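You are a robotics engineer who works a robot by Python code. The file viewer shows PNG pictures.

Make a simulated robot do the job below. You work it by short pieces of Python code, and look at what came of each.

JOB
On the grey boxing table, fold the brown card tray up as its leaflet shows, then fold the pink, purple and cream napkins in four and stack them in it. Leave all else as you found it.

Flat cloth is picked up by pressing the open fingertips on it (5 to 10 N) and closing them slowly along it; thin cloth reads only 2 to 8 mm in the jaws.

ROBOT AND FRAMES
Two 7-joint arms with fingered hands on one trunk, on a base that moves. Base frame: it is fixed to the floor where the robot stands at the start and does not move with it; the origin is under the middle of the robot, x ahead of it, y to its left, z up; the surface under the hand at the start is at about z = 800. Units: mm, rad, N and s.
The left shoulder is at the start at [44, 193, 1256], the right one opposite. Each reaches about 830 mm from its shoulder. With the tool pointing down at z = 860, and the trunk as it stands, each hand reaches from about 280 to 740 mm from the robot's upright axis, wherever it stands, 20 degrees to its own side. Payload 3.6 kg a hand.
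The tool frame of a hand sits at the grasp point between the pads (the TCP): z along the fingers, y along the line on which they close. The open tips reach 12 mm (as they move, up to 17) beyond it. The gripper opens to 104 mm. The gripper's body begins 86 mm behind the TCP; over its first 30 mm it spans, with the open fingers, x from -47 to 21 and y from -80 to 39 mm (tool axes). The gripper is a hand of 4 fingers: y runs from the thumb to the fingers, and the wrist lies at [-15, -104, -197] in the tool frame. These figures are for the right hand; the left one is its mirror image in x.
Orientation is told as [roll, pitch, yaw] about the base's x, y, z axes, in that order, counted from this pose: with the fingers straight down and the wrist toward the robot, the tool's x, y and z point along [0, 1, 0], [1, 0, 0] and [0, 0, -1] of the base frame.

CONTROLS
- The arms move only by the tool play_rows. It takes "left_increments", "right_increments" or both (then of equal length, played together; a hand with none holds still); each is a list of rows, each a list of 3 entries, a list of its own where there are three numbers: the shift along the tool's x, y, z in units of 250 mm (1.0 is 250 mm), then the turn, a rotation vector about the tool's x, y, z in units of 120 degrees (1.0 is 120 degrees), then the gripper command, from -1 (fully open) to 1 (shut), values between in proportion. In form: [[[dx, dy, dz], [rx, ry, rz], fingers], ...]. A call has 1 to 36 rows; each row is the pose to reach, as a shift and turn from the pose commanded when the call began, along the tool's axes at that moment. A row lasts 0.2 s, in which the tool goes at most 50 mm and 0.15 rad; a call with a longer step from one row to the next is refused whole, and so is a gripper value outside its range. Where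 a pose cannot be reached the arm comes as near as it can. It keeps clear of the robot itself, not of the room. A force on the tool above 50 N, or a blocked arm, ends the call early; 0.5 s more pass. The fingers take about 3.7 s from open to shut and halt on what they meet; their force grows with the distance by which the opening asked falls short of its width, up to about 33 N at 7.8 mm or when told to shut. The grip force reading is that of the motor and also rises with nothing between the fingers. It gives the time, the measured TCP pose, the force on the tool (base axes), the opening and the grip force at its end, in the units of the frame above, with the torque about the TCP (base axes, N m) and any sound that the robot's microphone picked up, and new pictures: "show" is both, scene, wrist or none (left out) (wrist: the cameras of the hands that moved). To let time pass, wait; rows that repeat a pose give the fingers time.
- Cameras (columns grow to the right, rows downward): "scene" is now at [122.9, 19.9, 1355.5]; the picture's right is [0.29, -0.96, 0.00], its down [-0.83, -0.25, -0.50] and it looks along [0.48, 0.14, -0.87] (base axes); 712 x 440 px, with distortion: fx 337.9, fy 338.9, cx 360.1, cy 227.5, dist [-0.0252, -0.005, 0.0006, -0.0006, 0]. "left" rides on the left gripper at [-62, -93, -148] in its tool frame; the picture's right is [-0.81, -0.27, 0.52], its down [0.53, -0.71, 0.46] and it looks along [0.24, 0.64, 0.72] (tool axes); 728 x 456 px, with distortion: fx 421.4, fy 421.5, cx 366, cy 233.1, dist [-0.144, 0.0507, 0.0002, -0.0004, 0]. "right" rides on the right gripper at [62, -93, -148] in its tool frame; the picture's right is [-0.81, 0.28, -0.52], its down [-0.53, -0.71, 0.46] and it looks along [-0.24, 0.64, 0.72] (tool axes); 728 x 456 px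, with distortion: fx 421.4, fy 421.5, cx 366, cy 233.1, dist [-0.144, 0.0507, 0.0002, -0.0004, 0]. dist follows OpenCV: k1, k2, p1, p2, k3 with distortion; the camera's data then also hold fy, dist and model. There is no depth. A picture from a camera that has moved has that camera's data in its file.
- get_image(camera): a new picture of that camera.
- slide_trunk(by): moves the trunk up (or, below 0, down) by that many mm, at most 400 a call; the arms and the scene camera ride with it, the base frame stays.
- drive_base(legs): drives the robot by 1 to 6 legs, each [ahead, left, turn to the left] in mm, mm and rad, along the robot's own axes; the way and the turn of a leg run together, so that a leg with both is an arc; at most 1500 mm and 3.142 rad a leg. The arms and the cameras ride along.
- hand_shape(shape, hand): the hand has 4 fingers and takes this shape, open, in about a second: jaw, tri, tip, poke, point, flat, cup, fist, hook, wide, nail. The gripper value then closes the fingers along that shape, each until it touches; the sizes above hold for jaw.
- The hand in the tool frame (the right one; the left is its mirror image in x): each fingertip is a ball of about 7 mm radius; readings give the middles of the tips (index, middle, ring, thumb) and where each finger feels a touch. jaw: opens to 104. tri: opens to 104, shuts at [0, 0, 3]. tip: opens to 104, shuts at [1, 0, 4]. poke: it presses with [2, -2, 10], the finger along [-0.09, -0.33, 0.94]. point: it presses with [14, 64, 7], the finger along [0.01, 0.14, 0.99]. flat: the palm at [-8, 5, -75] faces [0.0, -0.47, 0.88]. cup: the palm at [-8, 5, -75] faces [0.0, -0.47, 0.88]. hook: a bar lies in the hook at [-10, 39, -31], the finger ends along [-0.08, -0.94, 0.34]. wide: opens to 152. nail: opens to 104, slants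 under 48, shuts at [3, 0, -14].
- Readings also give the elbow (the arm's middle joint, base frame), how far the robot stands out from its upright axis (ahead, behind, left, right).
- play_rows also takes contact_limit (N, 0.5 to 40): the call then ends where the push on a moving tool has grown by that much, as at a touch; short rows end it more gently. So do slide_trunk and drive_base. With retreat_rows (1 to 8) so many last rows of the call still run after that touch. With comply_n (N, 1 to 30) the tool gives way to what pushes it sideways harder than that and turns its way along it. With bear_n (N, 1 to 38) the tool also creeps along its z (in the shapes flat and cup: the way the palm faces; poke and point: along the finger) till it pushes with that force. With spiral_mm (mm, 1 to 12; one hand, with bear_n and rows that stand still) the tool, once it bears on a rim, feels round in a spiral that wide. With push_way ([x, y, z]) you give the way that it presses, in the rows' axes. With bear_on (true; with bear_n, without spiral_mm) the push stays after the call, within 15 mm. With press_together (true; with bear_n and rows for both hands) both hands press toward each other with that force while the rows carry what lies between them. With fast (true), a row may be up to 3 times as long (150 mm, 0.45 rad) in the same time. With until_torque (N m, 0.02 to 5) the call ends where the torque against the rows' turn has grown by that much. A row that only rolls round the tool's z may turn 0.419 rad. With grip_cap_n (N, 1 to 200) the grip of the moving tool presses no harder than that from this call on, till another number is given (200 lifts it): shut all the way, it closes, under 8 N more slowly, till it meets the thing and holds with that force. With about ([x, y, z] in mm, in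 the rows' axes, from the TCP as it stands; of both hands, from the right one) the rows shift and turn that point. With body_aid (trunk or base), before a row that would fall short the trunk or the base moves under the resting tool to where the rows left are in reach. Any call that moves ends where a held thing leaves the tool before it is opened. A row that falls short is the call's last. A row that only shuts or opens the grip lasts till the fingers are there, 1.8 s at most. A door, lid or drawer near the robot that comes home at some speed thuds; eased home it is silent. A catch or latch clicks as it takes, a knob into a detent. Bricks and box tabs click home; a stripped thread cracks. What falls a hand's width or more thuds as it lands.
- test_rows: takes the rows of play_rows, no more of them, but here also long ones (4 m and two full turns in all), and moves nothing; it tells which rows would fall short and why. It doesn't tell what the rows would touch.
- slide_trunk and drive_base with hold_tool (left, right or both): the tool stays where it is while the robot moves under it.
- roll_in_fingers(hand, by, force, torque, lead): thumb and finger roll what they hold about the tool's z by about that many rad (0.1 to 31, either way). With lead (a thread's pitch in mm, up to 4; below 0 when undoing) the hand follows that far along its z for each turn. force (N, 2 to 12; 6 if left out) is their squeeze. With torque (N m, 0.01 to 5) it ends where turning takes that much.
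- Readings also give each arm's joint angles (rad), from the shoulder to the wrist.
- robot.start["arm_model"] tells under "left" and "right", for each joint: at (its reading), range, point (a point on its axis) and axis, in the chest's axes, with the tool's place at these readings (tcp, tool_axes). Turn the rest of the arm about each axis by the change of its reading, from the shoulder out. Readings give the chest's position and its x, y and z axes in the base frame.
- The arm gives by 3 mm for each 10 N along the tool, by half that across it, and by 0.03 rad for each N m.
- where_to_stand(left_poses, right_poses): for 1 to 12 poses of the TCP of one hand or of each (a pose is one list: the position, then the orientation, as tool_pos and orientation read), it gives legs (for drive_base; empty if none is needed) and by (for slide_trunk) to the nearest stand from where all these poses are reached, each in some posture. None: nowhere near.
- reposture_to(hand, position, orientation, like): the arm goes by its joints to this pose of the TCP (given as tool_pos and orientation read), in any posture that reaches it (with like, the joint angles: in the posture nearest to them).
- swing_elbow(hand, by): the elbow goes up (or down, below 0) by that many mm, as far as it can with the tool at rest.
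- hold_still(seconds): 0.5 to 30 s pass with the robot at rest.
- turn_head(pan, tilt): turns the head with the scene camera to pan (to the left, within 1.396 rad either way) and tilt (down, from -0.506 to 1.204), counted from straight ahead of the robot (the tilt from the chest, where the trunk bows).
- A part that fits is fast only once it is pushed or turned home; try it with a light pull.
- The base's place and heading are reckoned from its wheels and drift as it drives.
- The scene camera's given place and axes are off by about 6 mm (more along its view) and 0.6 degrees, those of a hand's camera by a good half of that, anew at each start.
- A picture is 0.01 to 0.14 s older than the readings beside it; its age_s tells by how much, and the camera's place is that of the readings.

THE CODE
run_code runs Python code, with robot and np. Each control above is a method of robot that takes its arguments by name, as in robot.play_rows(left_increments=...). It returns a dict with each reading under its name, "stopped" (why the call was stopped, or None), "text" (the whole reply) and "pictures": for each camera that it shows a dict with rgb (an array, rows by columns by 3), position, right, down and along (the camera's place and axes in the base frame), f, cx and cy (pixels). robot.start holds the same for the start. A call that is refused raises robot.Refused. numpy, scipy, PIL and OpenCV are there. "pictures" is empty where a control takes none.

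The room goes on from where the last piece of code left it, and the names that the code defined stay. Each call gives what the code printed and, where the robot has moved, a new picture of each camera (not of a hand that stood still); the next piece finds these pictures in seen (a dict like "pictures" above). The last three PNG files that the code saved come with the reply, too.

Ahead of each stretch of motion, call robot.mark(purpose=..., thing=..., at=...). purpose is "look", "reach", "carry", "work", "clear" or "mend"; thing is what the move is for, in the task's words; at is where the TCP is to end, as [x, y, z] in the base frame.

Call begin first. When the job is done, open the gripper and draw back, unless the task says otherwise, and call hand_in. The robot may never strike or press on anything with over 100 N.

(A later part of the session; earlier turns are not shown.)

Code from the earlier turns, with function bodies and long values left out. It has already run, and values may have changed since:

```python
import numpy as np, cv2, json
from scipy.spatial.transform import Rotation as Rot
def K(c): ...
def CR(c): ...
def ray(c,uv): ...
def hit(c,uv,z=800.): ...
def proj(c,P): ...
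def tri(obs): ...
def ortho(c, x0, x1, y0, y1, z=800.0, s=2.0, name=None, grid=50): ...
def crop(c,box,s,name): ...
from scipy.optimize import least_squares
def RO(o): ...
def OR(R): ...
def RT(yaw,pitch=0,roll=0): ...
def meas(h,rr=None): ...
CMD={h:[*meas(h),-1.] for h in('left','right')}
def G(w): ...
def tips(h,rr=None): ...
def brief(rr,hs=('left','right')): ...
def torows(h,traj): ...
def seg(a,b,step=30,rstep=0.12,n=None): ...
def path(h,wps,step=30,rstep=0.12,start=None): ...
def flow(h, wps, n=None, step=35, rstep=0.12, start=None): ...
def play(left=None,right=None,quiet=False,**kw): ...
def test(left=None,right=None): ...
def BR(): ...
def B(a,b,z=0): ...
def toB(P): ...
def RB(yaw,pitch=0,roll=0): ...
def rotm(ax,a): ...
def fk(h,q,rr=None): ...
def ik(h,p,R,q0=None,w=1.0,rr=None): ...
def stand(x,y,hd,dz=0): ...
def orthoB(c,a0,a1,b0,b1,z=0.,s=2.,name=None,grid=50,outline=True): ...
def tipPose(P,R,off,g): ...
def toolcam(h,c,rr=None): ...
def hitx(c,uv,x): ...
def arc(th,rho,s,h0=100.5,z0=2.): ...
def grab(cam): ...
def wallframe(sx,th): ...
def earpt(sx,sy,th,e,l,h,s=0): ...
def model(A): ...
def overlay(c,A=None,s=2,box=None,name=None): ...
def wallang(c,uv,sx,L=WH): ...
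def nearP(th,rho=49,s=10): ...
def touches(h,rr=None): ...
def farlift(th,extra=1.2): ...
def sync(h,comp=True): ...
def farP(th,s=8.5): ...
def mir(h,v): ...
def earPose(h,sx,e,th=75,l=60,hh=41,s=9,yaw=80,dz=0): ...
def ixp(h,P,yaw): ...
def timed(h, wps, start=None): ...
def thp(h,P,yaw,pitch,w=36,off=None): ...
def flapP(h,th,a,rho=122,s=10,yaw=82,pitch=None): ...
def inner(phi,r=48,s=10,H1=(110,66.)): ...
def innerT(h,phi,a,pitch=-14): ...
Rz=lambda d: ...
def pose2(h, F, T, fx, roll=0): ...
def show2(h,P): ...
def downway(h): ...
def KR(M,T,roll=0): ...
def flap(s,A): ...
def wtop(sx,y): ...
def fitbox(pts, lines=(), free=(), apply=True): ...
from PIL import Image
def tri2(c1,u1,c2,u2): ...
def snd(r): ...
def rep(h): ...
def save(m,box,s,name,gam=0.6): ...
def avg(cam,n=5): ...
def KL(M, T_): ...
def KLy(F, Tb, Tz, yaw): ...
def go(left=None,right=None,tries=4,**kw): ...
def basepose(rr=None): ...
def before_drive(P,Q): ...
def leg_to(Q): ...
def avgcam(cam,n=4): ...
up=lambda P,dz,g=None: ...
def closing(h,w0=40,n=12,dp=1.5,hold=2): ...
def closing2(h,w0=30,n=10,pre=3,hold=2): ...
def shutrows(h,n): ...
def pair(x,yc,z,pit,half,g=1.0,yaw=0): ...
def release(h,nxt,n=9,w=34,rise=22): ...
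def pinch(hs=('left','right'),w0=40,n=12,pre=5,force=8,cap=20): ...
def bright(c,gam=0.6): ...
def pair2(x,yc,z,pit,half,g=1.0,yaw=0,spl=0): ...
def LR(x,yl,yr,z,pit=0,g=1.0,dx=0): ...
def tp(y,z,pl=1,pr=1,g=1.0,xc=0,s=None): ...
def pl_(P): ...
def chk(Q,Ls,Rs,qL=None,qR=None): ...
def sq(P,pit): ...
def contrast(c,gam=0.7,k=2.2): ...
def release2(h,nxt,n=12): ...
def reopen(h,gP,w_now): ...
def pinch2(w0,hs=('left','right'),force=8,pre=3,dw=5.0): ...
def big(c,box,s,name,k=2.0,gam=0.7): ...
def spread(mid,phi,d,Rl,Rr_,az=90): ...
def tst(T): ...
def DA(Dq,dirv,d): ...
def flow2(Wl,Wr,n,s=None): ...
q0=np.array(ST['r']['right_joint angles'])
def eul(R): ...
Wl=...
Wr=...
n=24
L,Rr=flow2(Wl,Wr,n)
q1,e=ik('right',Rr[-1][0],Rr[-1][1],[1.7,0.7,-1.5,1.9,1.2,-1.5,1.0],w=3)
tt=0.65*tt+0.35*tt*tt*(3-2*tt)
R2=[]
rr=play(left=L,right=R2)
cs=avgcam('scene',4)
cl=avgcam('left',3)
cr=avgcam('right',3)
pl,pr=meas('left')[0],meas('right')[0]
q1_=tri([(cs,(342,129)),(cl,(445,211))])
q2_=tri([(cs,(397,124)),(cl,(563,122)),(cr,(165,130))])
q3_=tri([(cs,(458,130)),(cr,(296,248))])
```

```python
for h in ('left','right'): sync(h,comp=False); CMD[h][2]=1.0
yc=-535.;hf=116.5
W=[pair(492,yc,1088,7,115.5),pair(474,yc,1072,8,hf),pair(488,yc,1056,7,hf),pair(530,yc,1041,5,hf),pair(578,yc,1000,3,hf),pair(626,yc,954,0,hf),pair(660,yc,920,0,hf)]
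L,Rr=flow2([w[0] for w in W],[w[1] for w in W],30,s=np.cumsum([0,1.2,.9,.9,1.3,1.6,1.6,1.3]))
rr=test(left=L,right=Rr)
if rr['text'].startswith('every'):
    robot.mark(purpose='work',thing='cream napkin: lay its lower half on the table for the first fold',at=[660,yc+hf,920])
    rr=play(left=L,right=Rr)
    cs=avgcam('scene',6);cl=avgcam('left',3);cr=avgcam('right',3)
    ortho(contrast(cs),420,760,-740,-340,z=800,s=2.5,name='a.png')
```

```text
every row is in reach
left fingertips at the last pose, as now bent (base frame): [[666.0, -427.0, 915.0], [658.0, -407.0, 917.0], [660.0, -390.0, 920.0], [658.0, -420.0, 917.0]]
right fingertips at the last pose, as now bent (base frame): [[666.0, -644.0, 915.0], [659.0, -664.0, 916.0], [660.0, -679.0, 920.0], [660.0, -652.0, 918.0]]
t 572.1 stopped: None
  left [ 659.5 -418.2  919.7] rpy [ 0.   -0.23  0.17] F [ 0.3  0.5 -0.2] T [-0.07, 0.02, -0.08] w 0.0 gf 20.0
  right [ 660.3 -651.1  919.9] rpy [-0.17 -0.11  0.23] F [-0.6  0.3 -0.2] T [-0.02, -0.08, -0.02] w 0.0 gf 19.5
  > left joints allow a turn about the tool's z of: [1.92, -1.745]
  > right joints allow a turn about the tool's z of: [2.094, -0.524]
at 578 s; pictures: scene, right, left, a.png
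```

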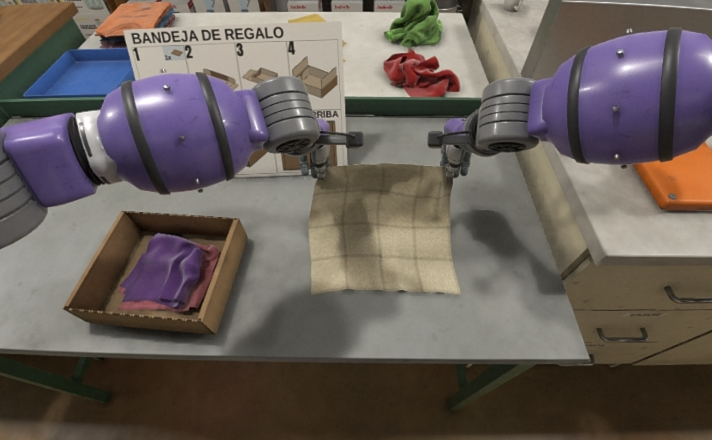

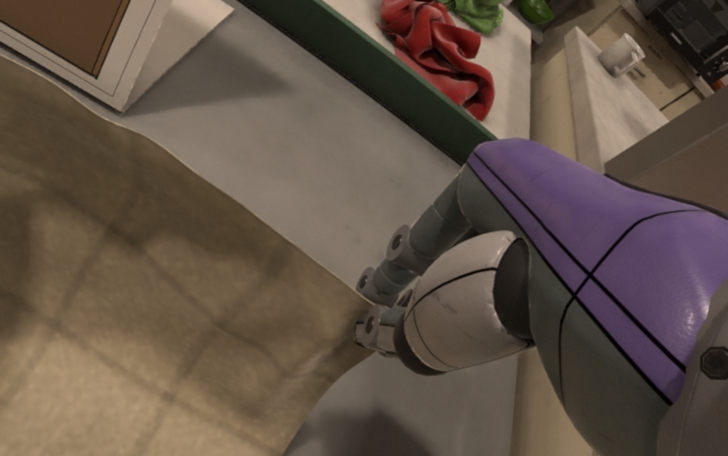

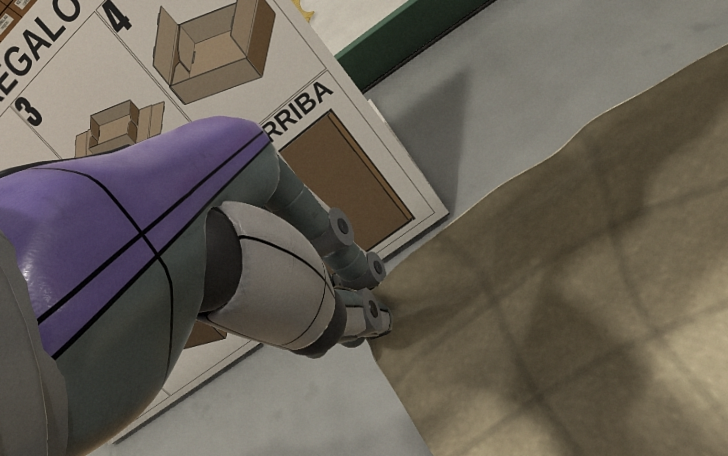

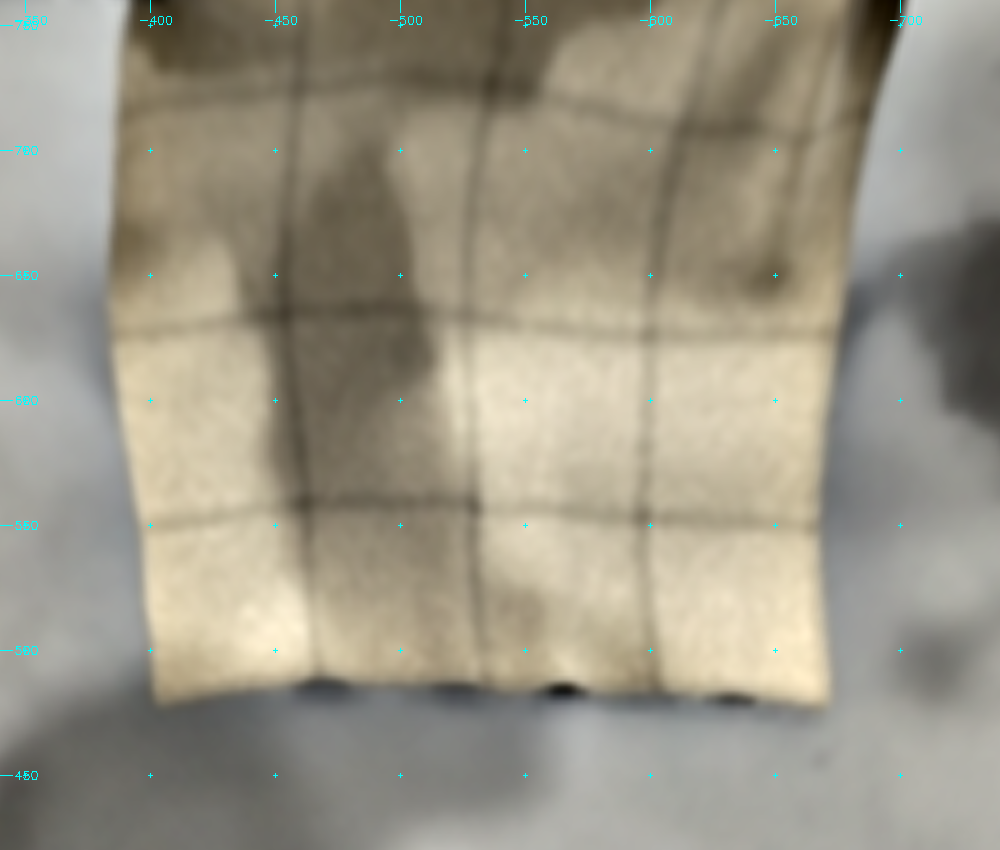

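```python
for h in ('left','right'): sync(h,comp=False); CMD[h][2]=1.0
yc=-537.5;hf=117
for pf in (-24,-18,-12):
    W=[pair(615,yc,912,-4,hf),pair(562,yc,884,pf*.5,hf),pair(520,yc,848,pf*.85,hf),pair(500,yc,821,pf,hf)]
    L,Rr=flow2([w[0] for w in W],[w[1] for w in W],16,s=np.cumsum([0,1,1.2,1.15,.9]))
    rr=test(left=L,right=Rr)
    if rr['text'].startswith('every'): break
if rr['text'].startswith('every'):
    robot.mark(purpose='work',thing='cream napkin: first fold',at=[500,yc+hf,821])
    rr=play(left=L,right=Rr);print(pf)
    cs=avgcam('scene',6);cl=avgcam('left',3);cr=avgcam('right',3)
    ortho(contrast(cs),420,760,-740,-340,z=802,s=2.5,name='a.png')
    Image.fromarray(np.vstack([contrast(cl)['rgb'],contrast(cr)['rgb']])).resize((1092,1368),Image.LANCZOS).save('b.png')
```

```text
every row is in reach
left fingertips at the last pose, as now bent (base frame): [[508.0, -429.0, 820.0], [499.0, -409.0, 819.0], [500.0, -392.0, 822.0], [500.0, -422.0, 819.0]]
right fingertips at the last pose, as now bent (base frame): [[506.0, -647.0, 819.0], [500.0, -667.0, 817.0], [499.0, -682.0, 821.0], [499.0, -655.0, 819.0]]
t 584.6 stopped: None
  left [ 500.3 -420.4  822.2] rpy [ -0.11 -23.78  -0.11] F [ 0.5  0.5 -0.1] T [-0.04, 0.05, -0.09] w 0.0 gf 20.0
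  right [ 499.6 -654.   821.2] rpy [  0.   -23.78  -0.17] F [ 0.1  0.2 -0.7] T [-0.01, -0.09, -0.01] w 0.0 gf 20.3
  > left joints allow a turn about the tool's z of: [1.745, -2.094]
  > right joints allow a turn about the tool's z of: [1.571, -5.585]
-24
at 585 s; pictures: scene, right, left, a.png, b.png
```

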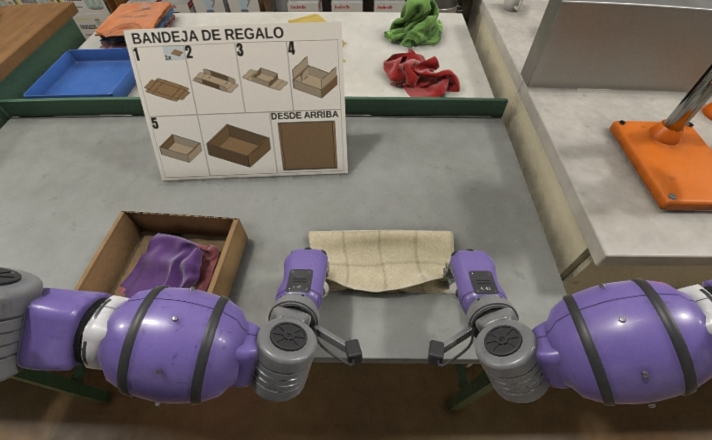

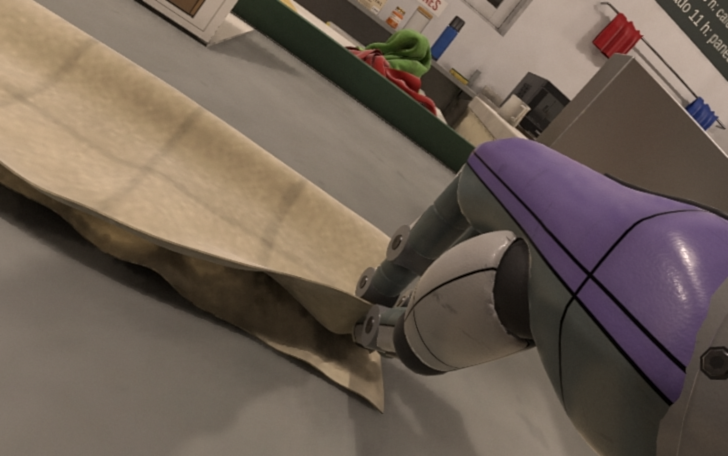

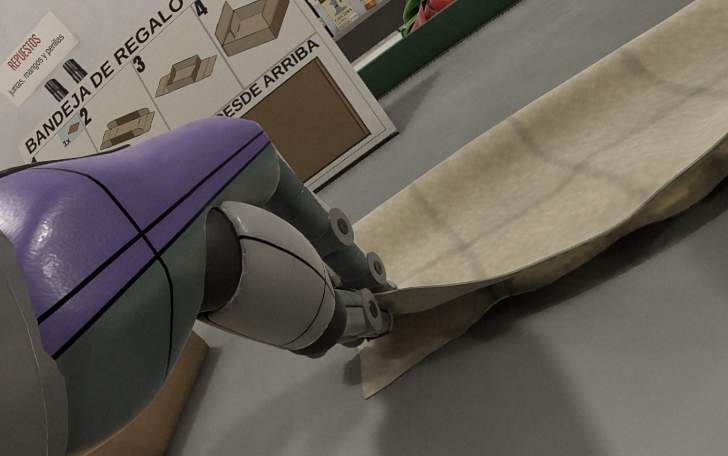

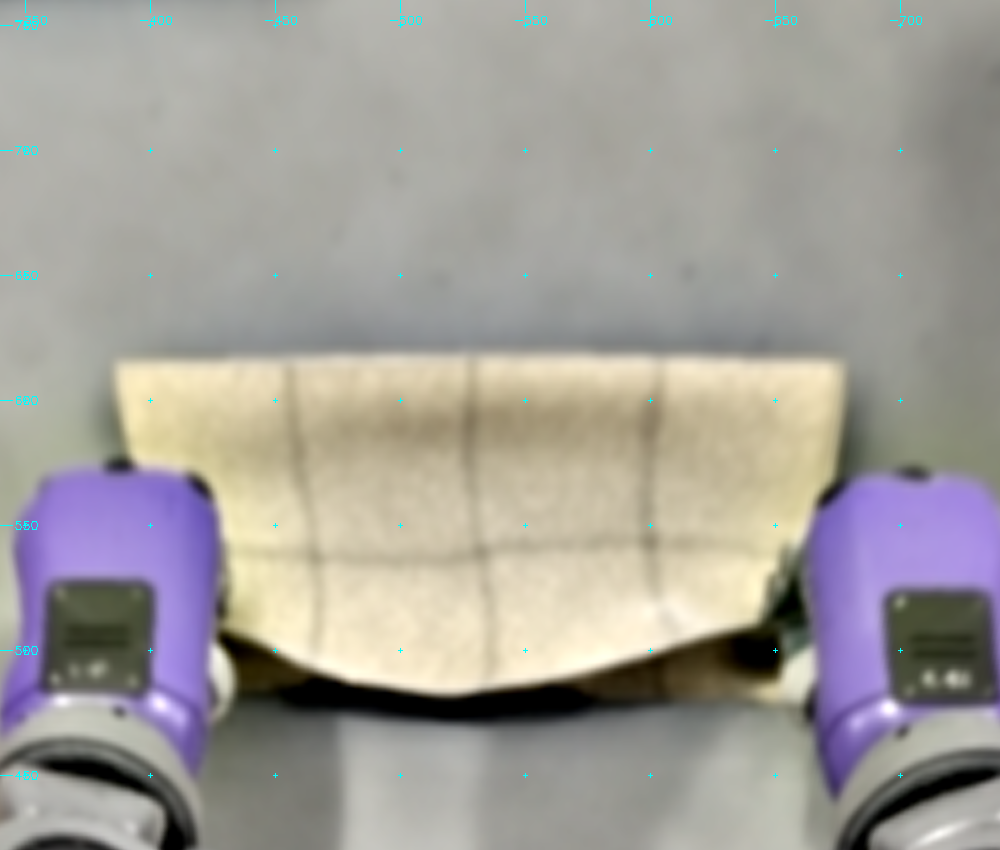

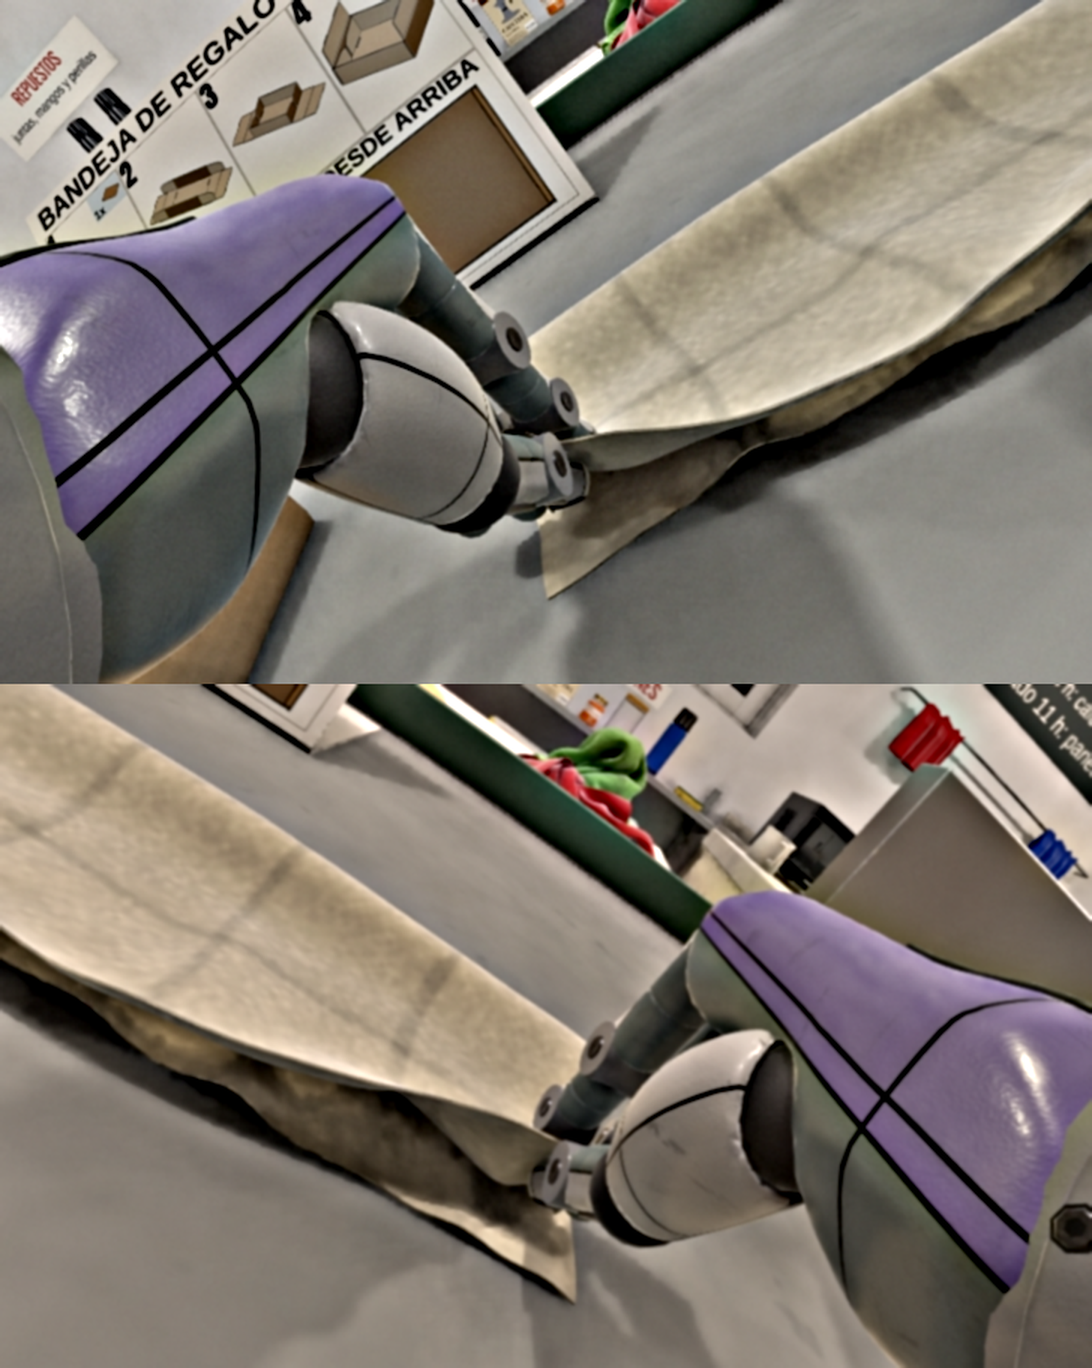

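```python
for h in ('left','right'): sync(h,comp=False); CMD[h][2]=1.0
def rel3(h,mid,nxt,n):
    p_,R_,_=CMD[h]
    a=[(p_+np.array([dx,0,dz]),R_,G(w)) for dx,dz,w in ((1,0,10),(1,2,16),(-2,9,20),(-7,22,24))]
    return a+flow(h,[(p_+np.array([-10,0,42.]),R_,G(28)),mid,nxt],n=n,start=a[-1])
Lh=(np.array([503,-462,885.]),RT(-78,1),G(70)); Rh=(np.array([586,-610,885.]),RT(78,1),G(70))
Lm=(np.array([495,-432,885.]),RT(-30,-12),G(45)); Rm=(np.array([530,-645,885.]),RT(30,-12),G(45))
L=rel3('left',Lm,Lh,15);Rr=rel3('right',Rm,Rh,15)
Lp=(np.array([505,-535,822.]),RT(-90,1),G(72));Rp=(np.array([585,-535,822.]),RT(90,1),G(72))
rr=test(left=L+flow('left',[Lp],start=Lh,n=6),right=Rr+flow('right',[Rp],start=Rh,n=6))
if rr['text'].startswith('every'):
    robot.mark(purpose='reach',thing='cream napkin: middle of the strip for the second fold',at=[505,-535,814])
    rr=play(left=L,right=Rr)
    cs=avgcam('scene',6);cl=avgcam('left',4);cr=avgcam('right',4)
    ortho(contrast(cs),420,700,-720,-360,z=802,s=2.8,name='a.png')
    b1=ortho(contrast(cl),440,660,-700,-380,z=802,s=3,grid=20);b2=ortho(contrast(cr),440,660,-700,-380,z=802,s=3,grid=20)
    Image.fromarray(np.vstack([b1,b2])).save('b.png')
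```

```text
every row is in reach
left fingertips at the last pose, as now bent (base frame): [[496.0, -541.0, 816.0], [516.0, -533.0, 819.0], [533.0, -535.0, 822.0], [504.0, -533.0, 819.0]]
right fingertips at the last pose, as now bent (base frame): [[579.0, -530.0, 817.0], [598.0, -536.0, 818.0], [613.0, -535.0, 822.0], [586.0, -536.0, 820.0]]
t 591.5 stopped: None
  left [ 503.1 -462.4  884.3] rpy [ -0.17   1.09 -77.69] F [ 0.4  0.6 -0.1] T [-0.08, 0.05, -0.02] w 71.0 gf 0.0
  right [ 585.7 -610.2  885.3] rpy [ 0.11  0.8  77.98] F [-0.5 -0.2 -0.6] T [0.08, -0.08, -0.03] w 68.9 gf 0.0
  > left joints allow a turn about the tool's z of: [2.967, 0.0]
  > right joints allow a turn about the tool's z of: [0.175, -5.585]
at 592 s; pictures: scene, right, left, a.png, b.png
```

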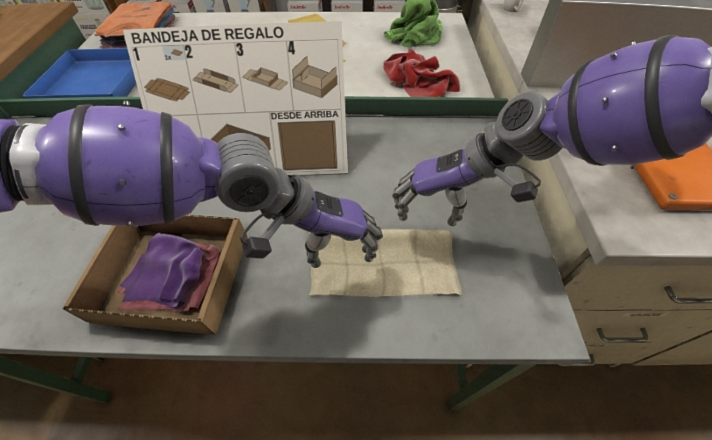

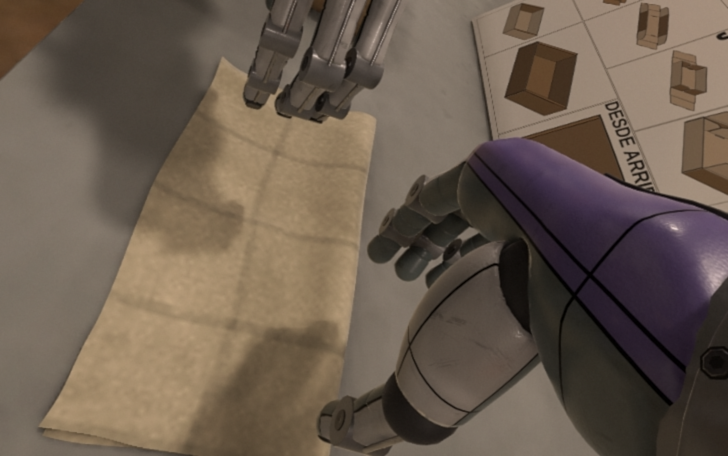

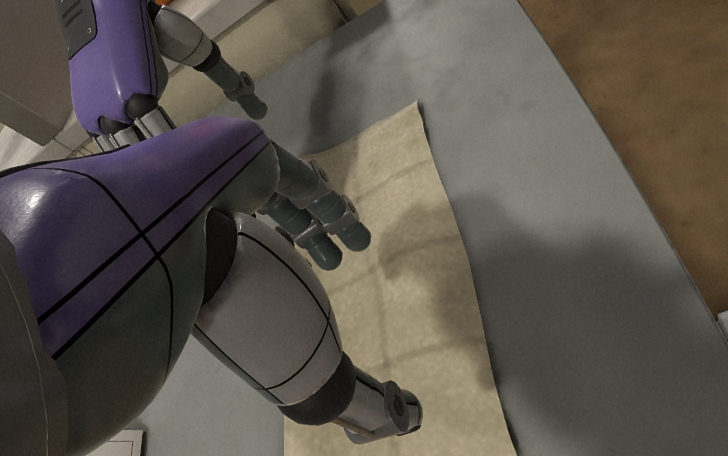

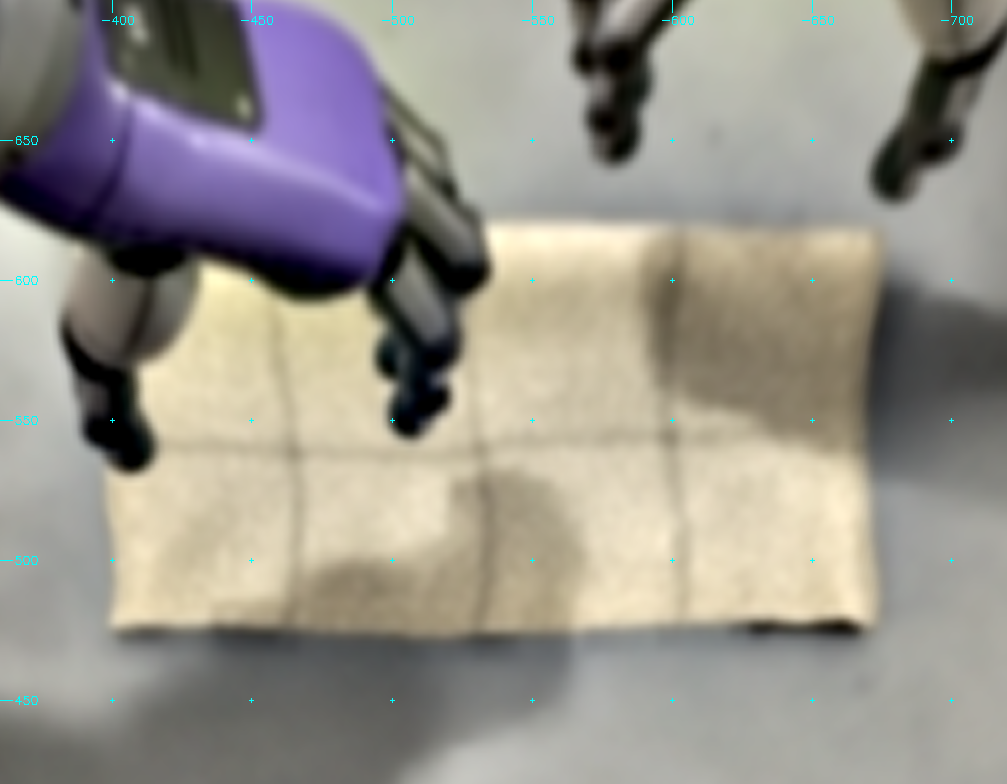

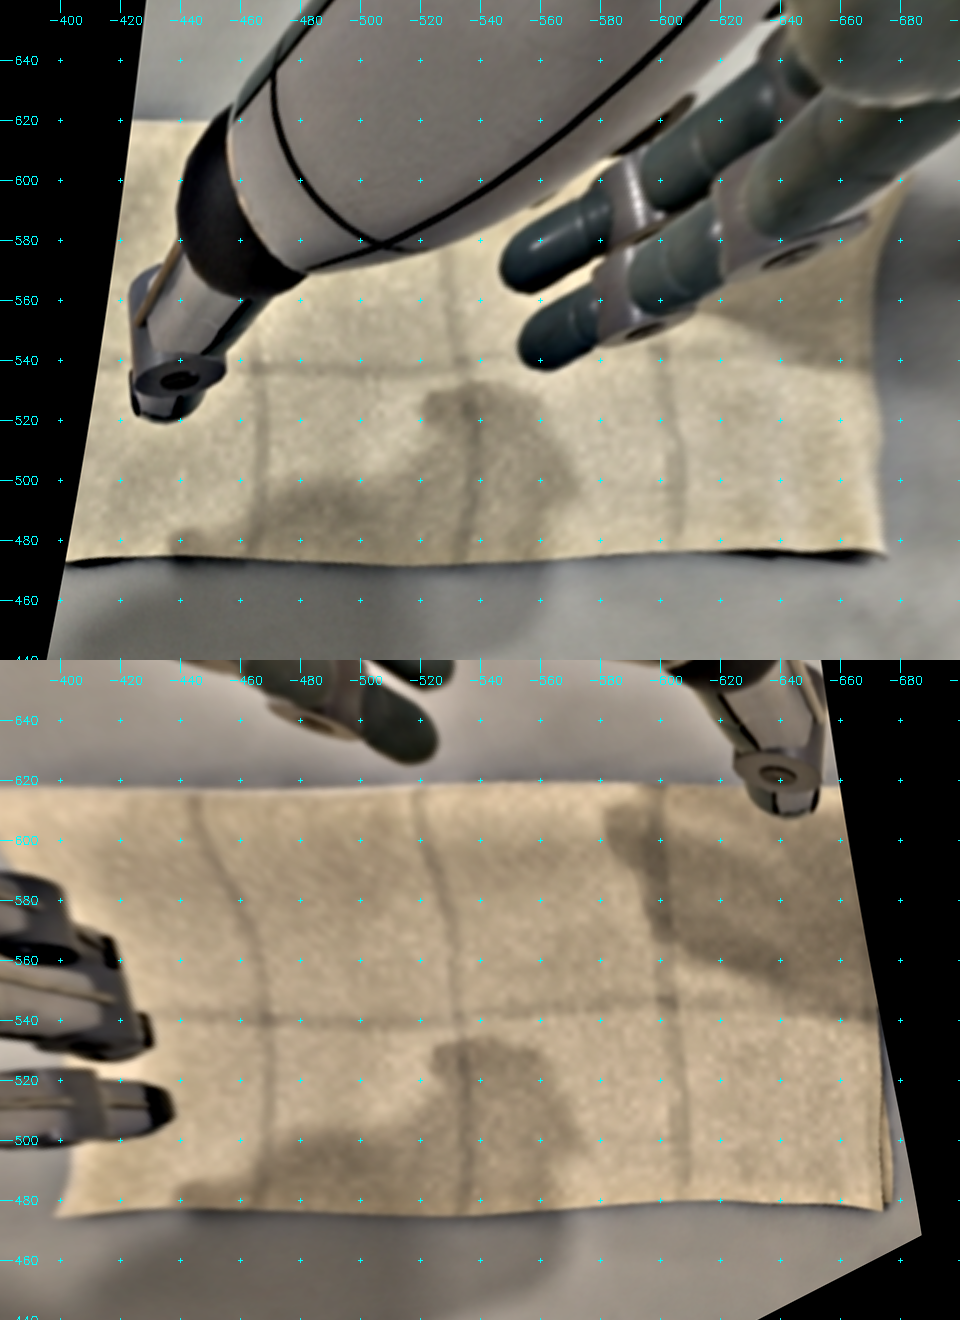

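```python
for h in ('left','right'): sync(h,comp=False); CMD[h][2]=G(70)
Lp=(np.array([506,-534,819.]),RT(-90,0.5),G(72));Rp=(np.array([586,-532,821.]),RT(90,0.5),G(72))
L=flow('left',[(np.array([505,-505,866.]),RT(-89,0.5),G(72)),(np.array([506,-530,840.]),RT(-90,0.5),G(72)),Lp],n=9)
Rr=flow('right',[(np.array([587,-563,866.]),RT(89,0.5),G(72)),(np.array([586,-536,841.]),RT(90,0.5),G(72)),Rp],n=9)
rr=test(left=L,right=Rr)
if rr['text'].startswith('every'):
    r0=play(left=L,right=Rr)
    r1=play(left=[Lp]*5,right=[Rp]*5,bear_n=7.5,grip_cap_n=20)
    for h in ('left','right'):
        dF=np.array(r1[h+'_force'])-r0[h+'_force'];dT=np.array(r1[h+'_ft_torque'])-r0[h+'_ft_torque']
        print(h,dF,dT,'load centre (base dx,dy)',round(-dT[1]/dF[2]*1000),round(dT[0]/dF[2]*1000),r1[h+'_fingertips'],r1.get(h+'_touch'))
```

```text
every row is in reach
left fingertips at the last pose, as now bent (base frame): [[500.0, -576.0, 815.0], [517.0, -576.0, 815.0], [534.0, -577.0, 819.0], [506.0, -491.0, 817.0]]
right fingertips at the last pose, as now bent (base frame): [[580.0, -490.0, 816.0], [597.0, -490.0, 816.0], [614.0, -490.0, 820.0], [586.0, -574.0, 818.0]]
t 594.3 stopped: None
  left [ 505.8 -533.6  819.4] rpy [ -0.11   0.8  -89.78] F [ 0.3  0.5 -0.1] T [-0.07, 0.03, 0.0] w 72.9 gf 0.1
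  right [ 586.  -532.   820.8] rpy [-0.11  0.4  89.9 ] F [-0.5  0.3  0. ] T [-0.03, -0.07, -0.02] w 71.3 gf 0.0
  > left joints allow a turn about the tool's z of: [1.222, 0.0]
  > right joints allow a turn about the tool's z of: [0.524, -0.873]
t 595.8 stopped: None
  left [ 506.5 -535.1  812.3] rpy [  0.4    0.   -89.78] F [0.3 2.  8.1] T [-0.34, 0.02, -0.01] w 72.4 gf 0.0
  right [ 586.4 -531.6  811.3] rpy [-0.23 -0.11 89.9 ] F [-0.9 -1.1  7.9] T [0.26, -0.09, 0.0] w 71.0 gf 0.0
  > left_mean force: [0.27, 1.23, 4.12]
  > right_mean force: [-0.62, -0.48, 3.44]
  > left joints allow a turn about the tool's z of: [1.222, 0.0]
  > right joints allow a turn about the tool's z of: [0.524, -0.698]
left [0.  1.5 8.2] [-0.27 -0.01 -0.01] load centre (base dx,dy) 1 -33 [[-5.8, 42.9, 3.7], [10.8, 41.6, 4.5], [28.5, 42.9, -0.4], [-0.8, -44.3, 3.6]] None
right [-0.4 -1.4  7.9] [ 0.29 -0.02  0.02] load centre (base dx,dy) 3 37 [[5.8, 41.7, 3.8], [-11.8, 42.2, 2.5], [-26.2, 43.0, 0.4], [0.2, -44.6, 2.1]] None
at 596 s; pictures: scene, right, left
```

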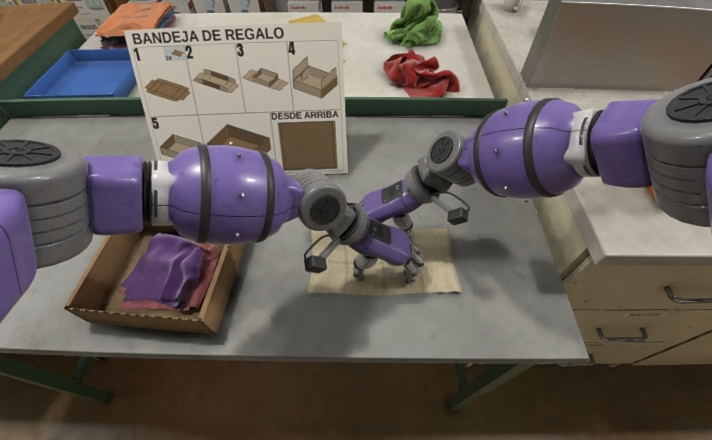

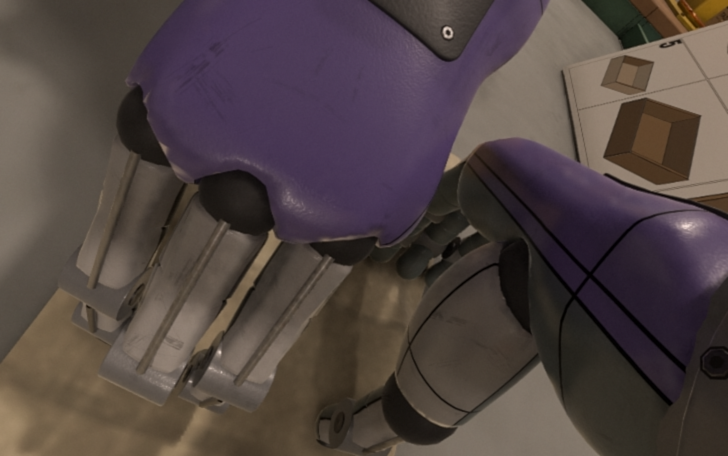

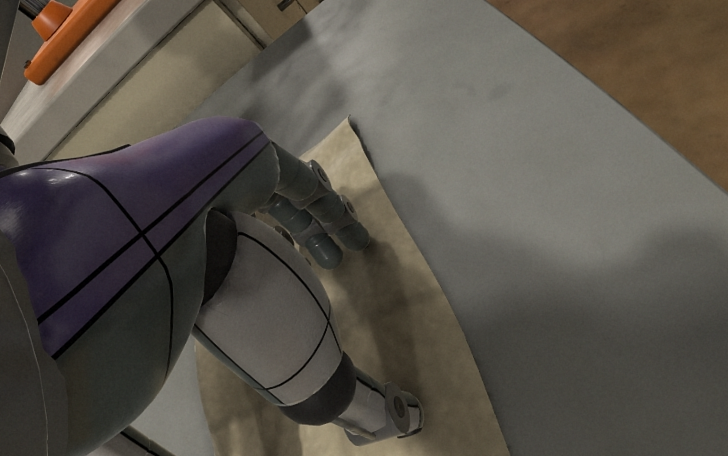

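```python
def load(r1):
    for h in ('left','right'):
        dF=np.array(r1[h+'_force'])-r0[h+'_force'];dT=np.array(r1[h+'_ft_torque'])-r0[h+'_ft_torque']
        s=-1 if h=='left' else 1
        print(h,dF,dT,'load centre toward fingers',round(s*dT[0]/dF[2]*1000),'w',r1[h+'_grip_width'],r1[h+'_fingertips'])
Lp=(np.r_[506,-534,CMD['left'][0][2]],RT(-90,-1.4),G(72));Rp=(np.r_[586,-532,CMD['right'][0][2]],RT(90,-1.4),G(72))
print(CMD['left'][0],CMD['right'][0])
r1=play(left=[Lp]*3,right=[Rp]*3,bear_n=7.5,grip_cap_n=20);load(r1)
```

```text
[ 506.46 -535.4   809.87] [ 586.54 -531.43  808.93]
t 596.9 stopped: None
  left [ 506.4 -532.   813. ] rpy [ -0.29  -0.97 -90.18] F [0.9 2.3 6.9] T [0.17, 0.03, -0.03] w 56.7 gf 3.7
  right [ 586.5 -531.3  811.6] rpy [-0.29 -1.09 89.78] F [-1.   0.5  7.8] T [-0.26, -0.04, -0.01] w 72.6 gf 0.0
  > left_mean force: [0.26, 0.83, 9.09]
  > right_mean force: [-0.83, 0.14, 7.49]
  > left joints allow a turn about the tool's z of: [1.396, 0.0]
  > right joints allow a turn about the tool's z of: [1.396, -0.698]
left [0.6 1.8 7. ] [ 0.24  0.   -0.03] load centre toward fingers -34 w 56.7 [[-6.2, 35.0, 3.8], [11.4, 39.7, 4.2], [28.1, 38.1, 0.2], [0.2, -31.5, 3.0]]
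right [-0.5  0.2  7.8] [-0.23  0.03  0.01] load centre toward fingers -29 w 72.6 [[6.0, 42.7, 4.1], [-10.5, 44.3, 4.0], [-26.2, 43.0, 0.4], [0.2, -44.6, 2.1]]
at 597 s; pictures: scene, left
```

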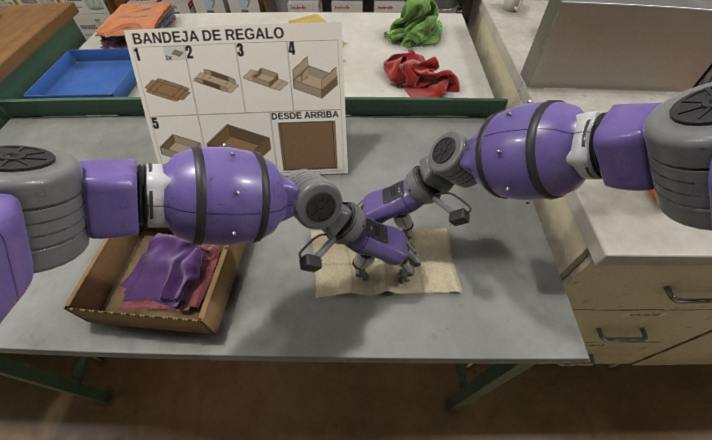

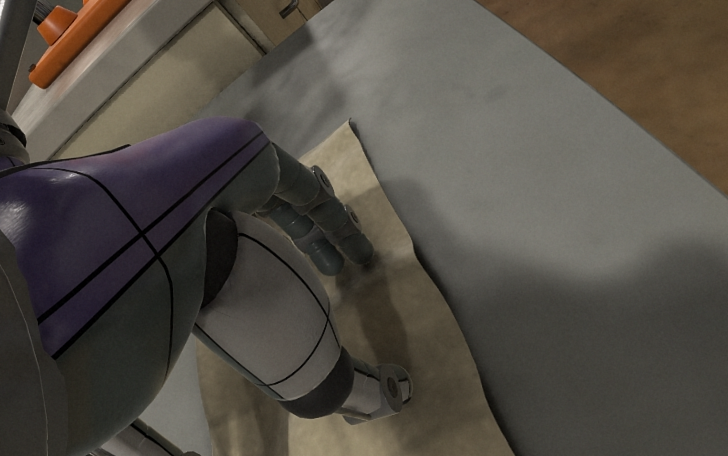

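```python
for h in ('left','right'): sync(h)
pL=np.r_[506,-533,CMD['left'][0][2]];pR=np.r_[586,-532,CMD['right'][0][2]]
ws=[72]+[72*(1-(k+1)/18) for k in range(18)]
L=[(pL,RT(-90,-0.35),G(min(w,57))) for w in ws]+[(pL,RT(-90,-0.35),1.0)]*2
Rr=[(pR,RT(90,-0.45),G(w)) for w in ws]+[(pR,RT(90,-0.45),1.0)]*2
robot.mark(purpose='work',thing='cream napkin: pinch up its midline for the second fold',at=[506,-533,812])
r1=play(left=L,right=Rr,bear_n=8,grip_cap_n=20);load(r1)
cs=avgcam('scene',6);cl=avgcam('left',4);cr=avgcam('right',4)
ortho(contrast(cs),420,700,-720,-360,z=802,s=2.8,name='a.png')
Image.fromarray(np.vstack([contrast(cl)['rgb'],contrast(cr)['rgb']])).resize((1092,1368),Image.LANCZOS).save('b.png')
```

```text
t 608.9 stopped: None
  left [ 505.5 -534.   811.7] rpy [ -0.11  -0.8  -90.18] F [0.2 1.2 9. ] T [-0.11, 0.08, -0.03] w 6.5 gf 19.8
  right [ 585.2 -531.6  810.6] rpy [ 0.11 -0.52 90.18] F [-0.7  0.6  8.5] T [0.09, -0.03, -0.03] w 11.1 gf 20.3
  > left_mean force: [0.51, 0.03, 7.87]
  > right_mean force: [-0.74, 0.56, 7.88]
  > left joints allow a turn about the tool's z of: [1.396, 0.0]
  > right joints allow a turn about the tool's z of: [0.524, -0.698]
left [-0.1  0.7  9.1] [-0.04  0.05 -0.03] load centre toward fingers 4 w 6.5 [[-5.8, 10.2, 3.1], [10.5, 8.2, 3.6], [27.7, 7.8, 0.8], [-1.5, -3.1, 0.3]]
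right [-0.2  0.3  8.5] [ 0.12  0.04 -0.01] load centre toward fingers 14 w 11.1 [[5.6, 12.5, 2.1], [-10.5, 11.1, 2.7], [-28.9, 8.4, -0.5], [0.6, -4.7, 0.4]]
at 609 s; pictures: scene, right, left, a.png, b.png
```

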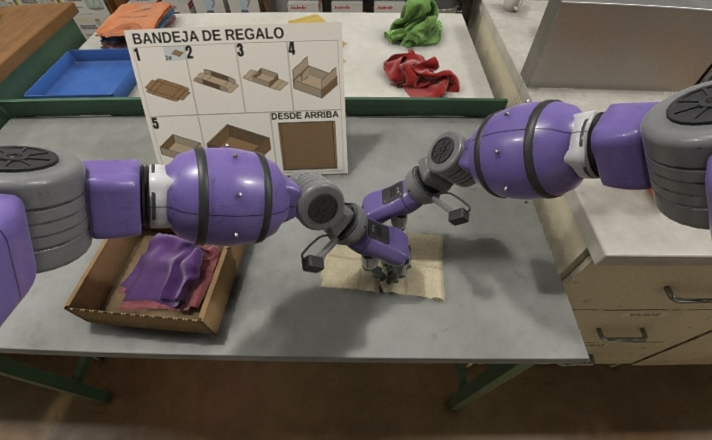

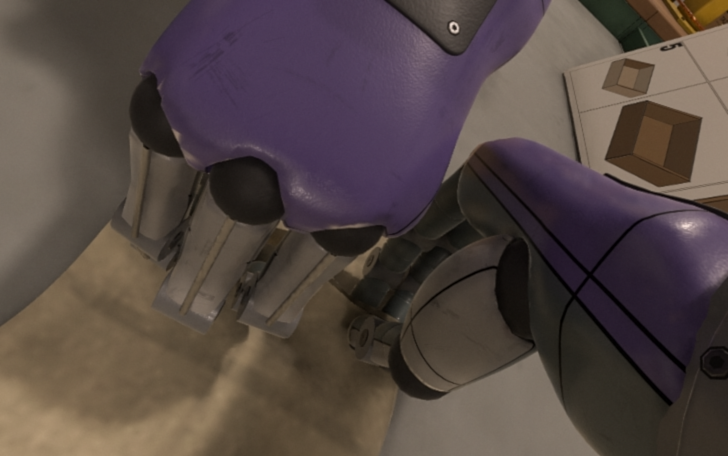

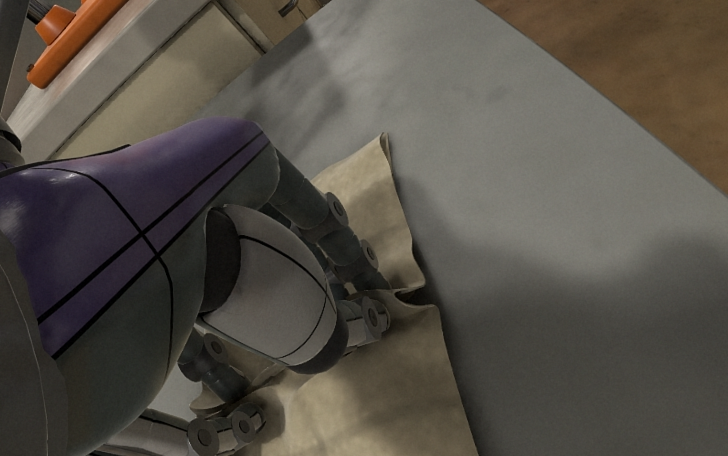

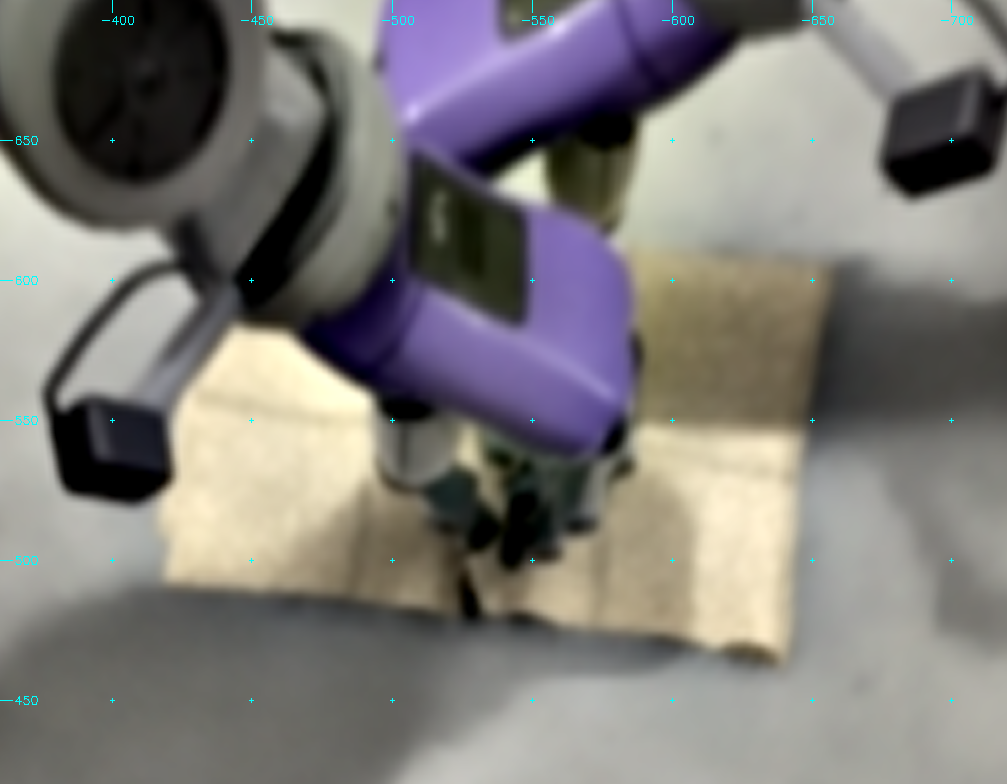

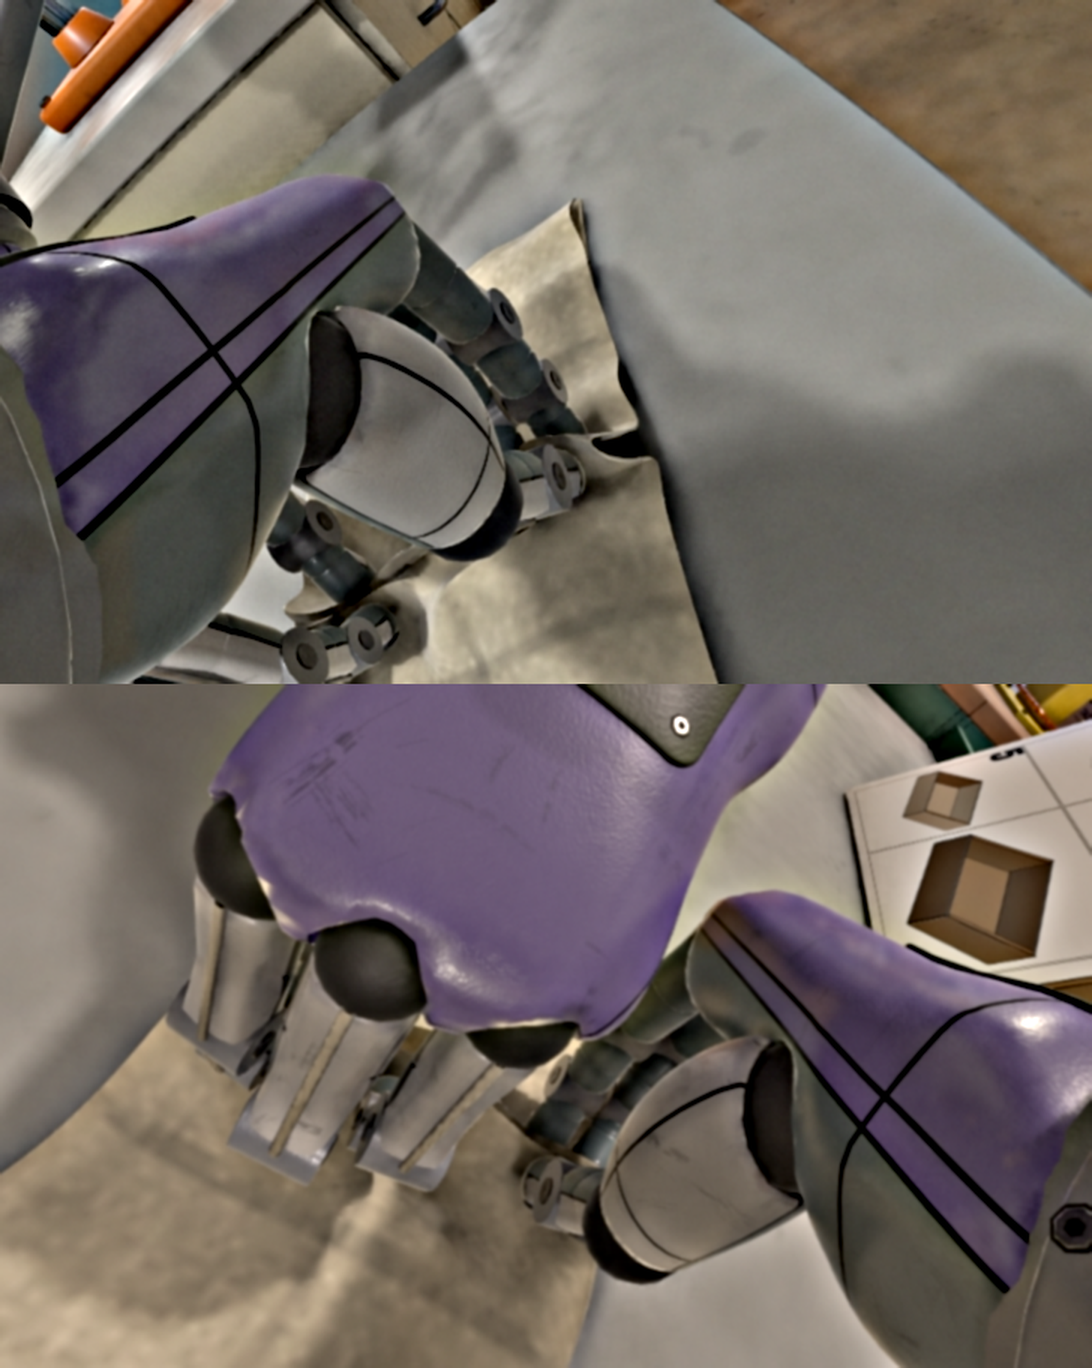

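```python
cl=avgcam('left',8);cr=avgcam('right',8);cs=avgcam('scene',10)
b1=ortho(contrast(cl,0.6,3),440,660,-700,-380,z=803,s=3.2,grid=20);b2=ortho(contrast(cr,0.6,3),440,660,-700,-380,z=803,s=3.2,grid=20)
Image.fromarray(np.vstack([b1,b2])).save('b.png')
ortho(contrast(cs,0.7,3),440,660,-700,-380,z=803,s=3.2,grid=20,name='a.png');
print(tips('left'),tips('right'))
```

```text
[[ 499.66 -544.22  808.75]
 [ 515.97 -542.28  808.19]
 [ 533.17 -541.9   810.95]
 [ 504.01 -530.9   811.36]] [[ 579.56 -519.1   808.62]
 [ 595.66 -520.44  807.98]
 [ 614.07 -523.11  811.12]
 [ 584.61 -536.3   810.16]]
at 609 s; pictures: b.png, a.png
```

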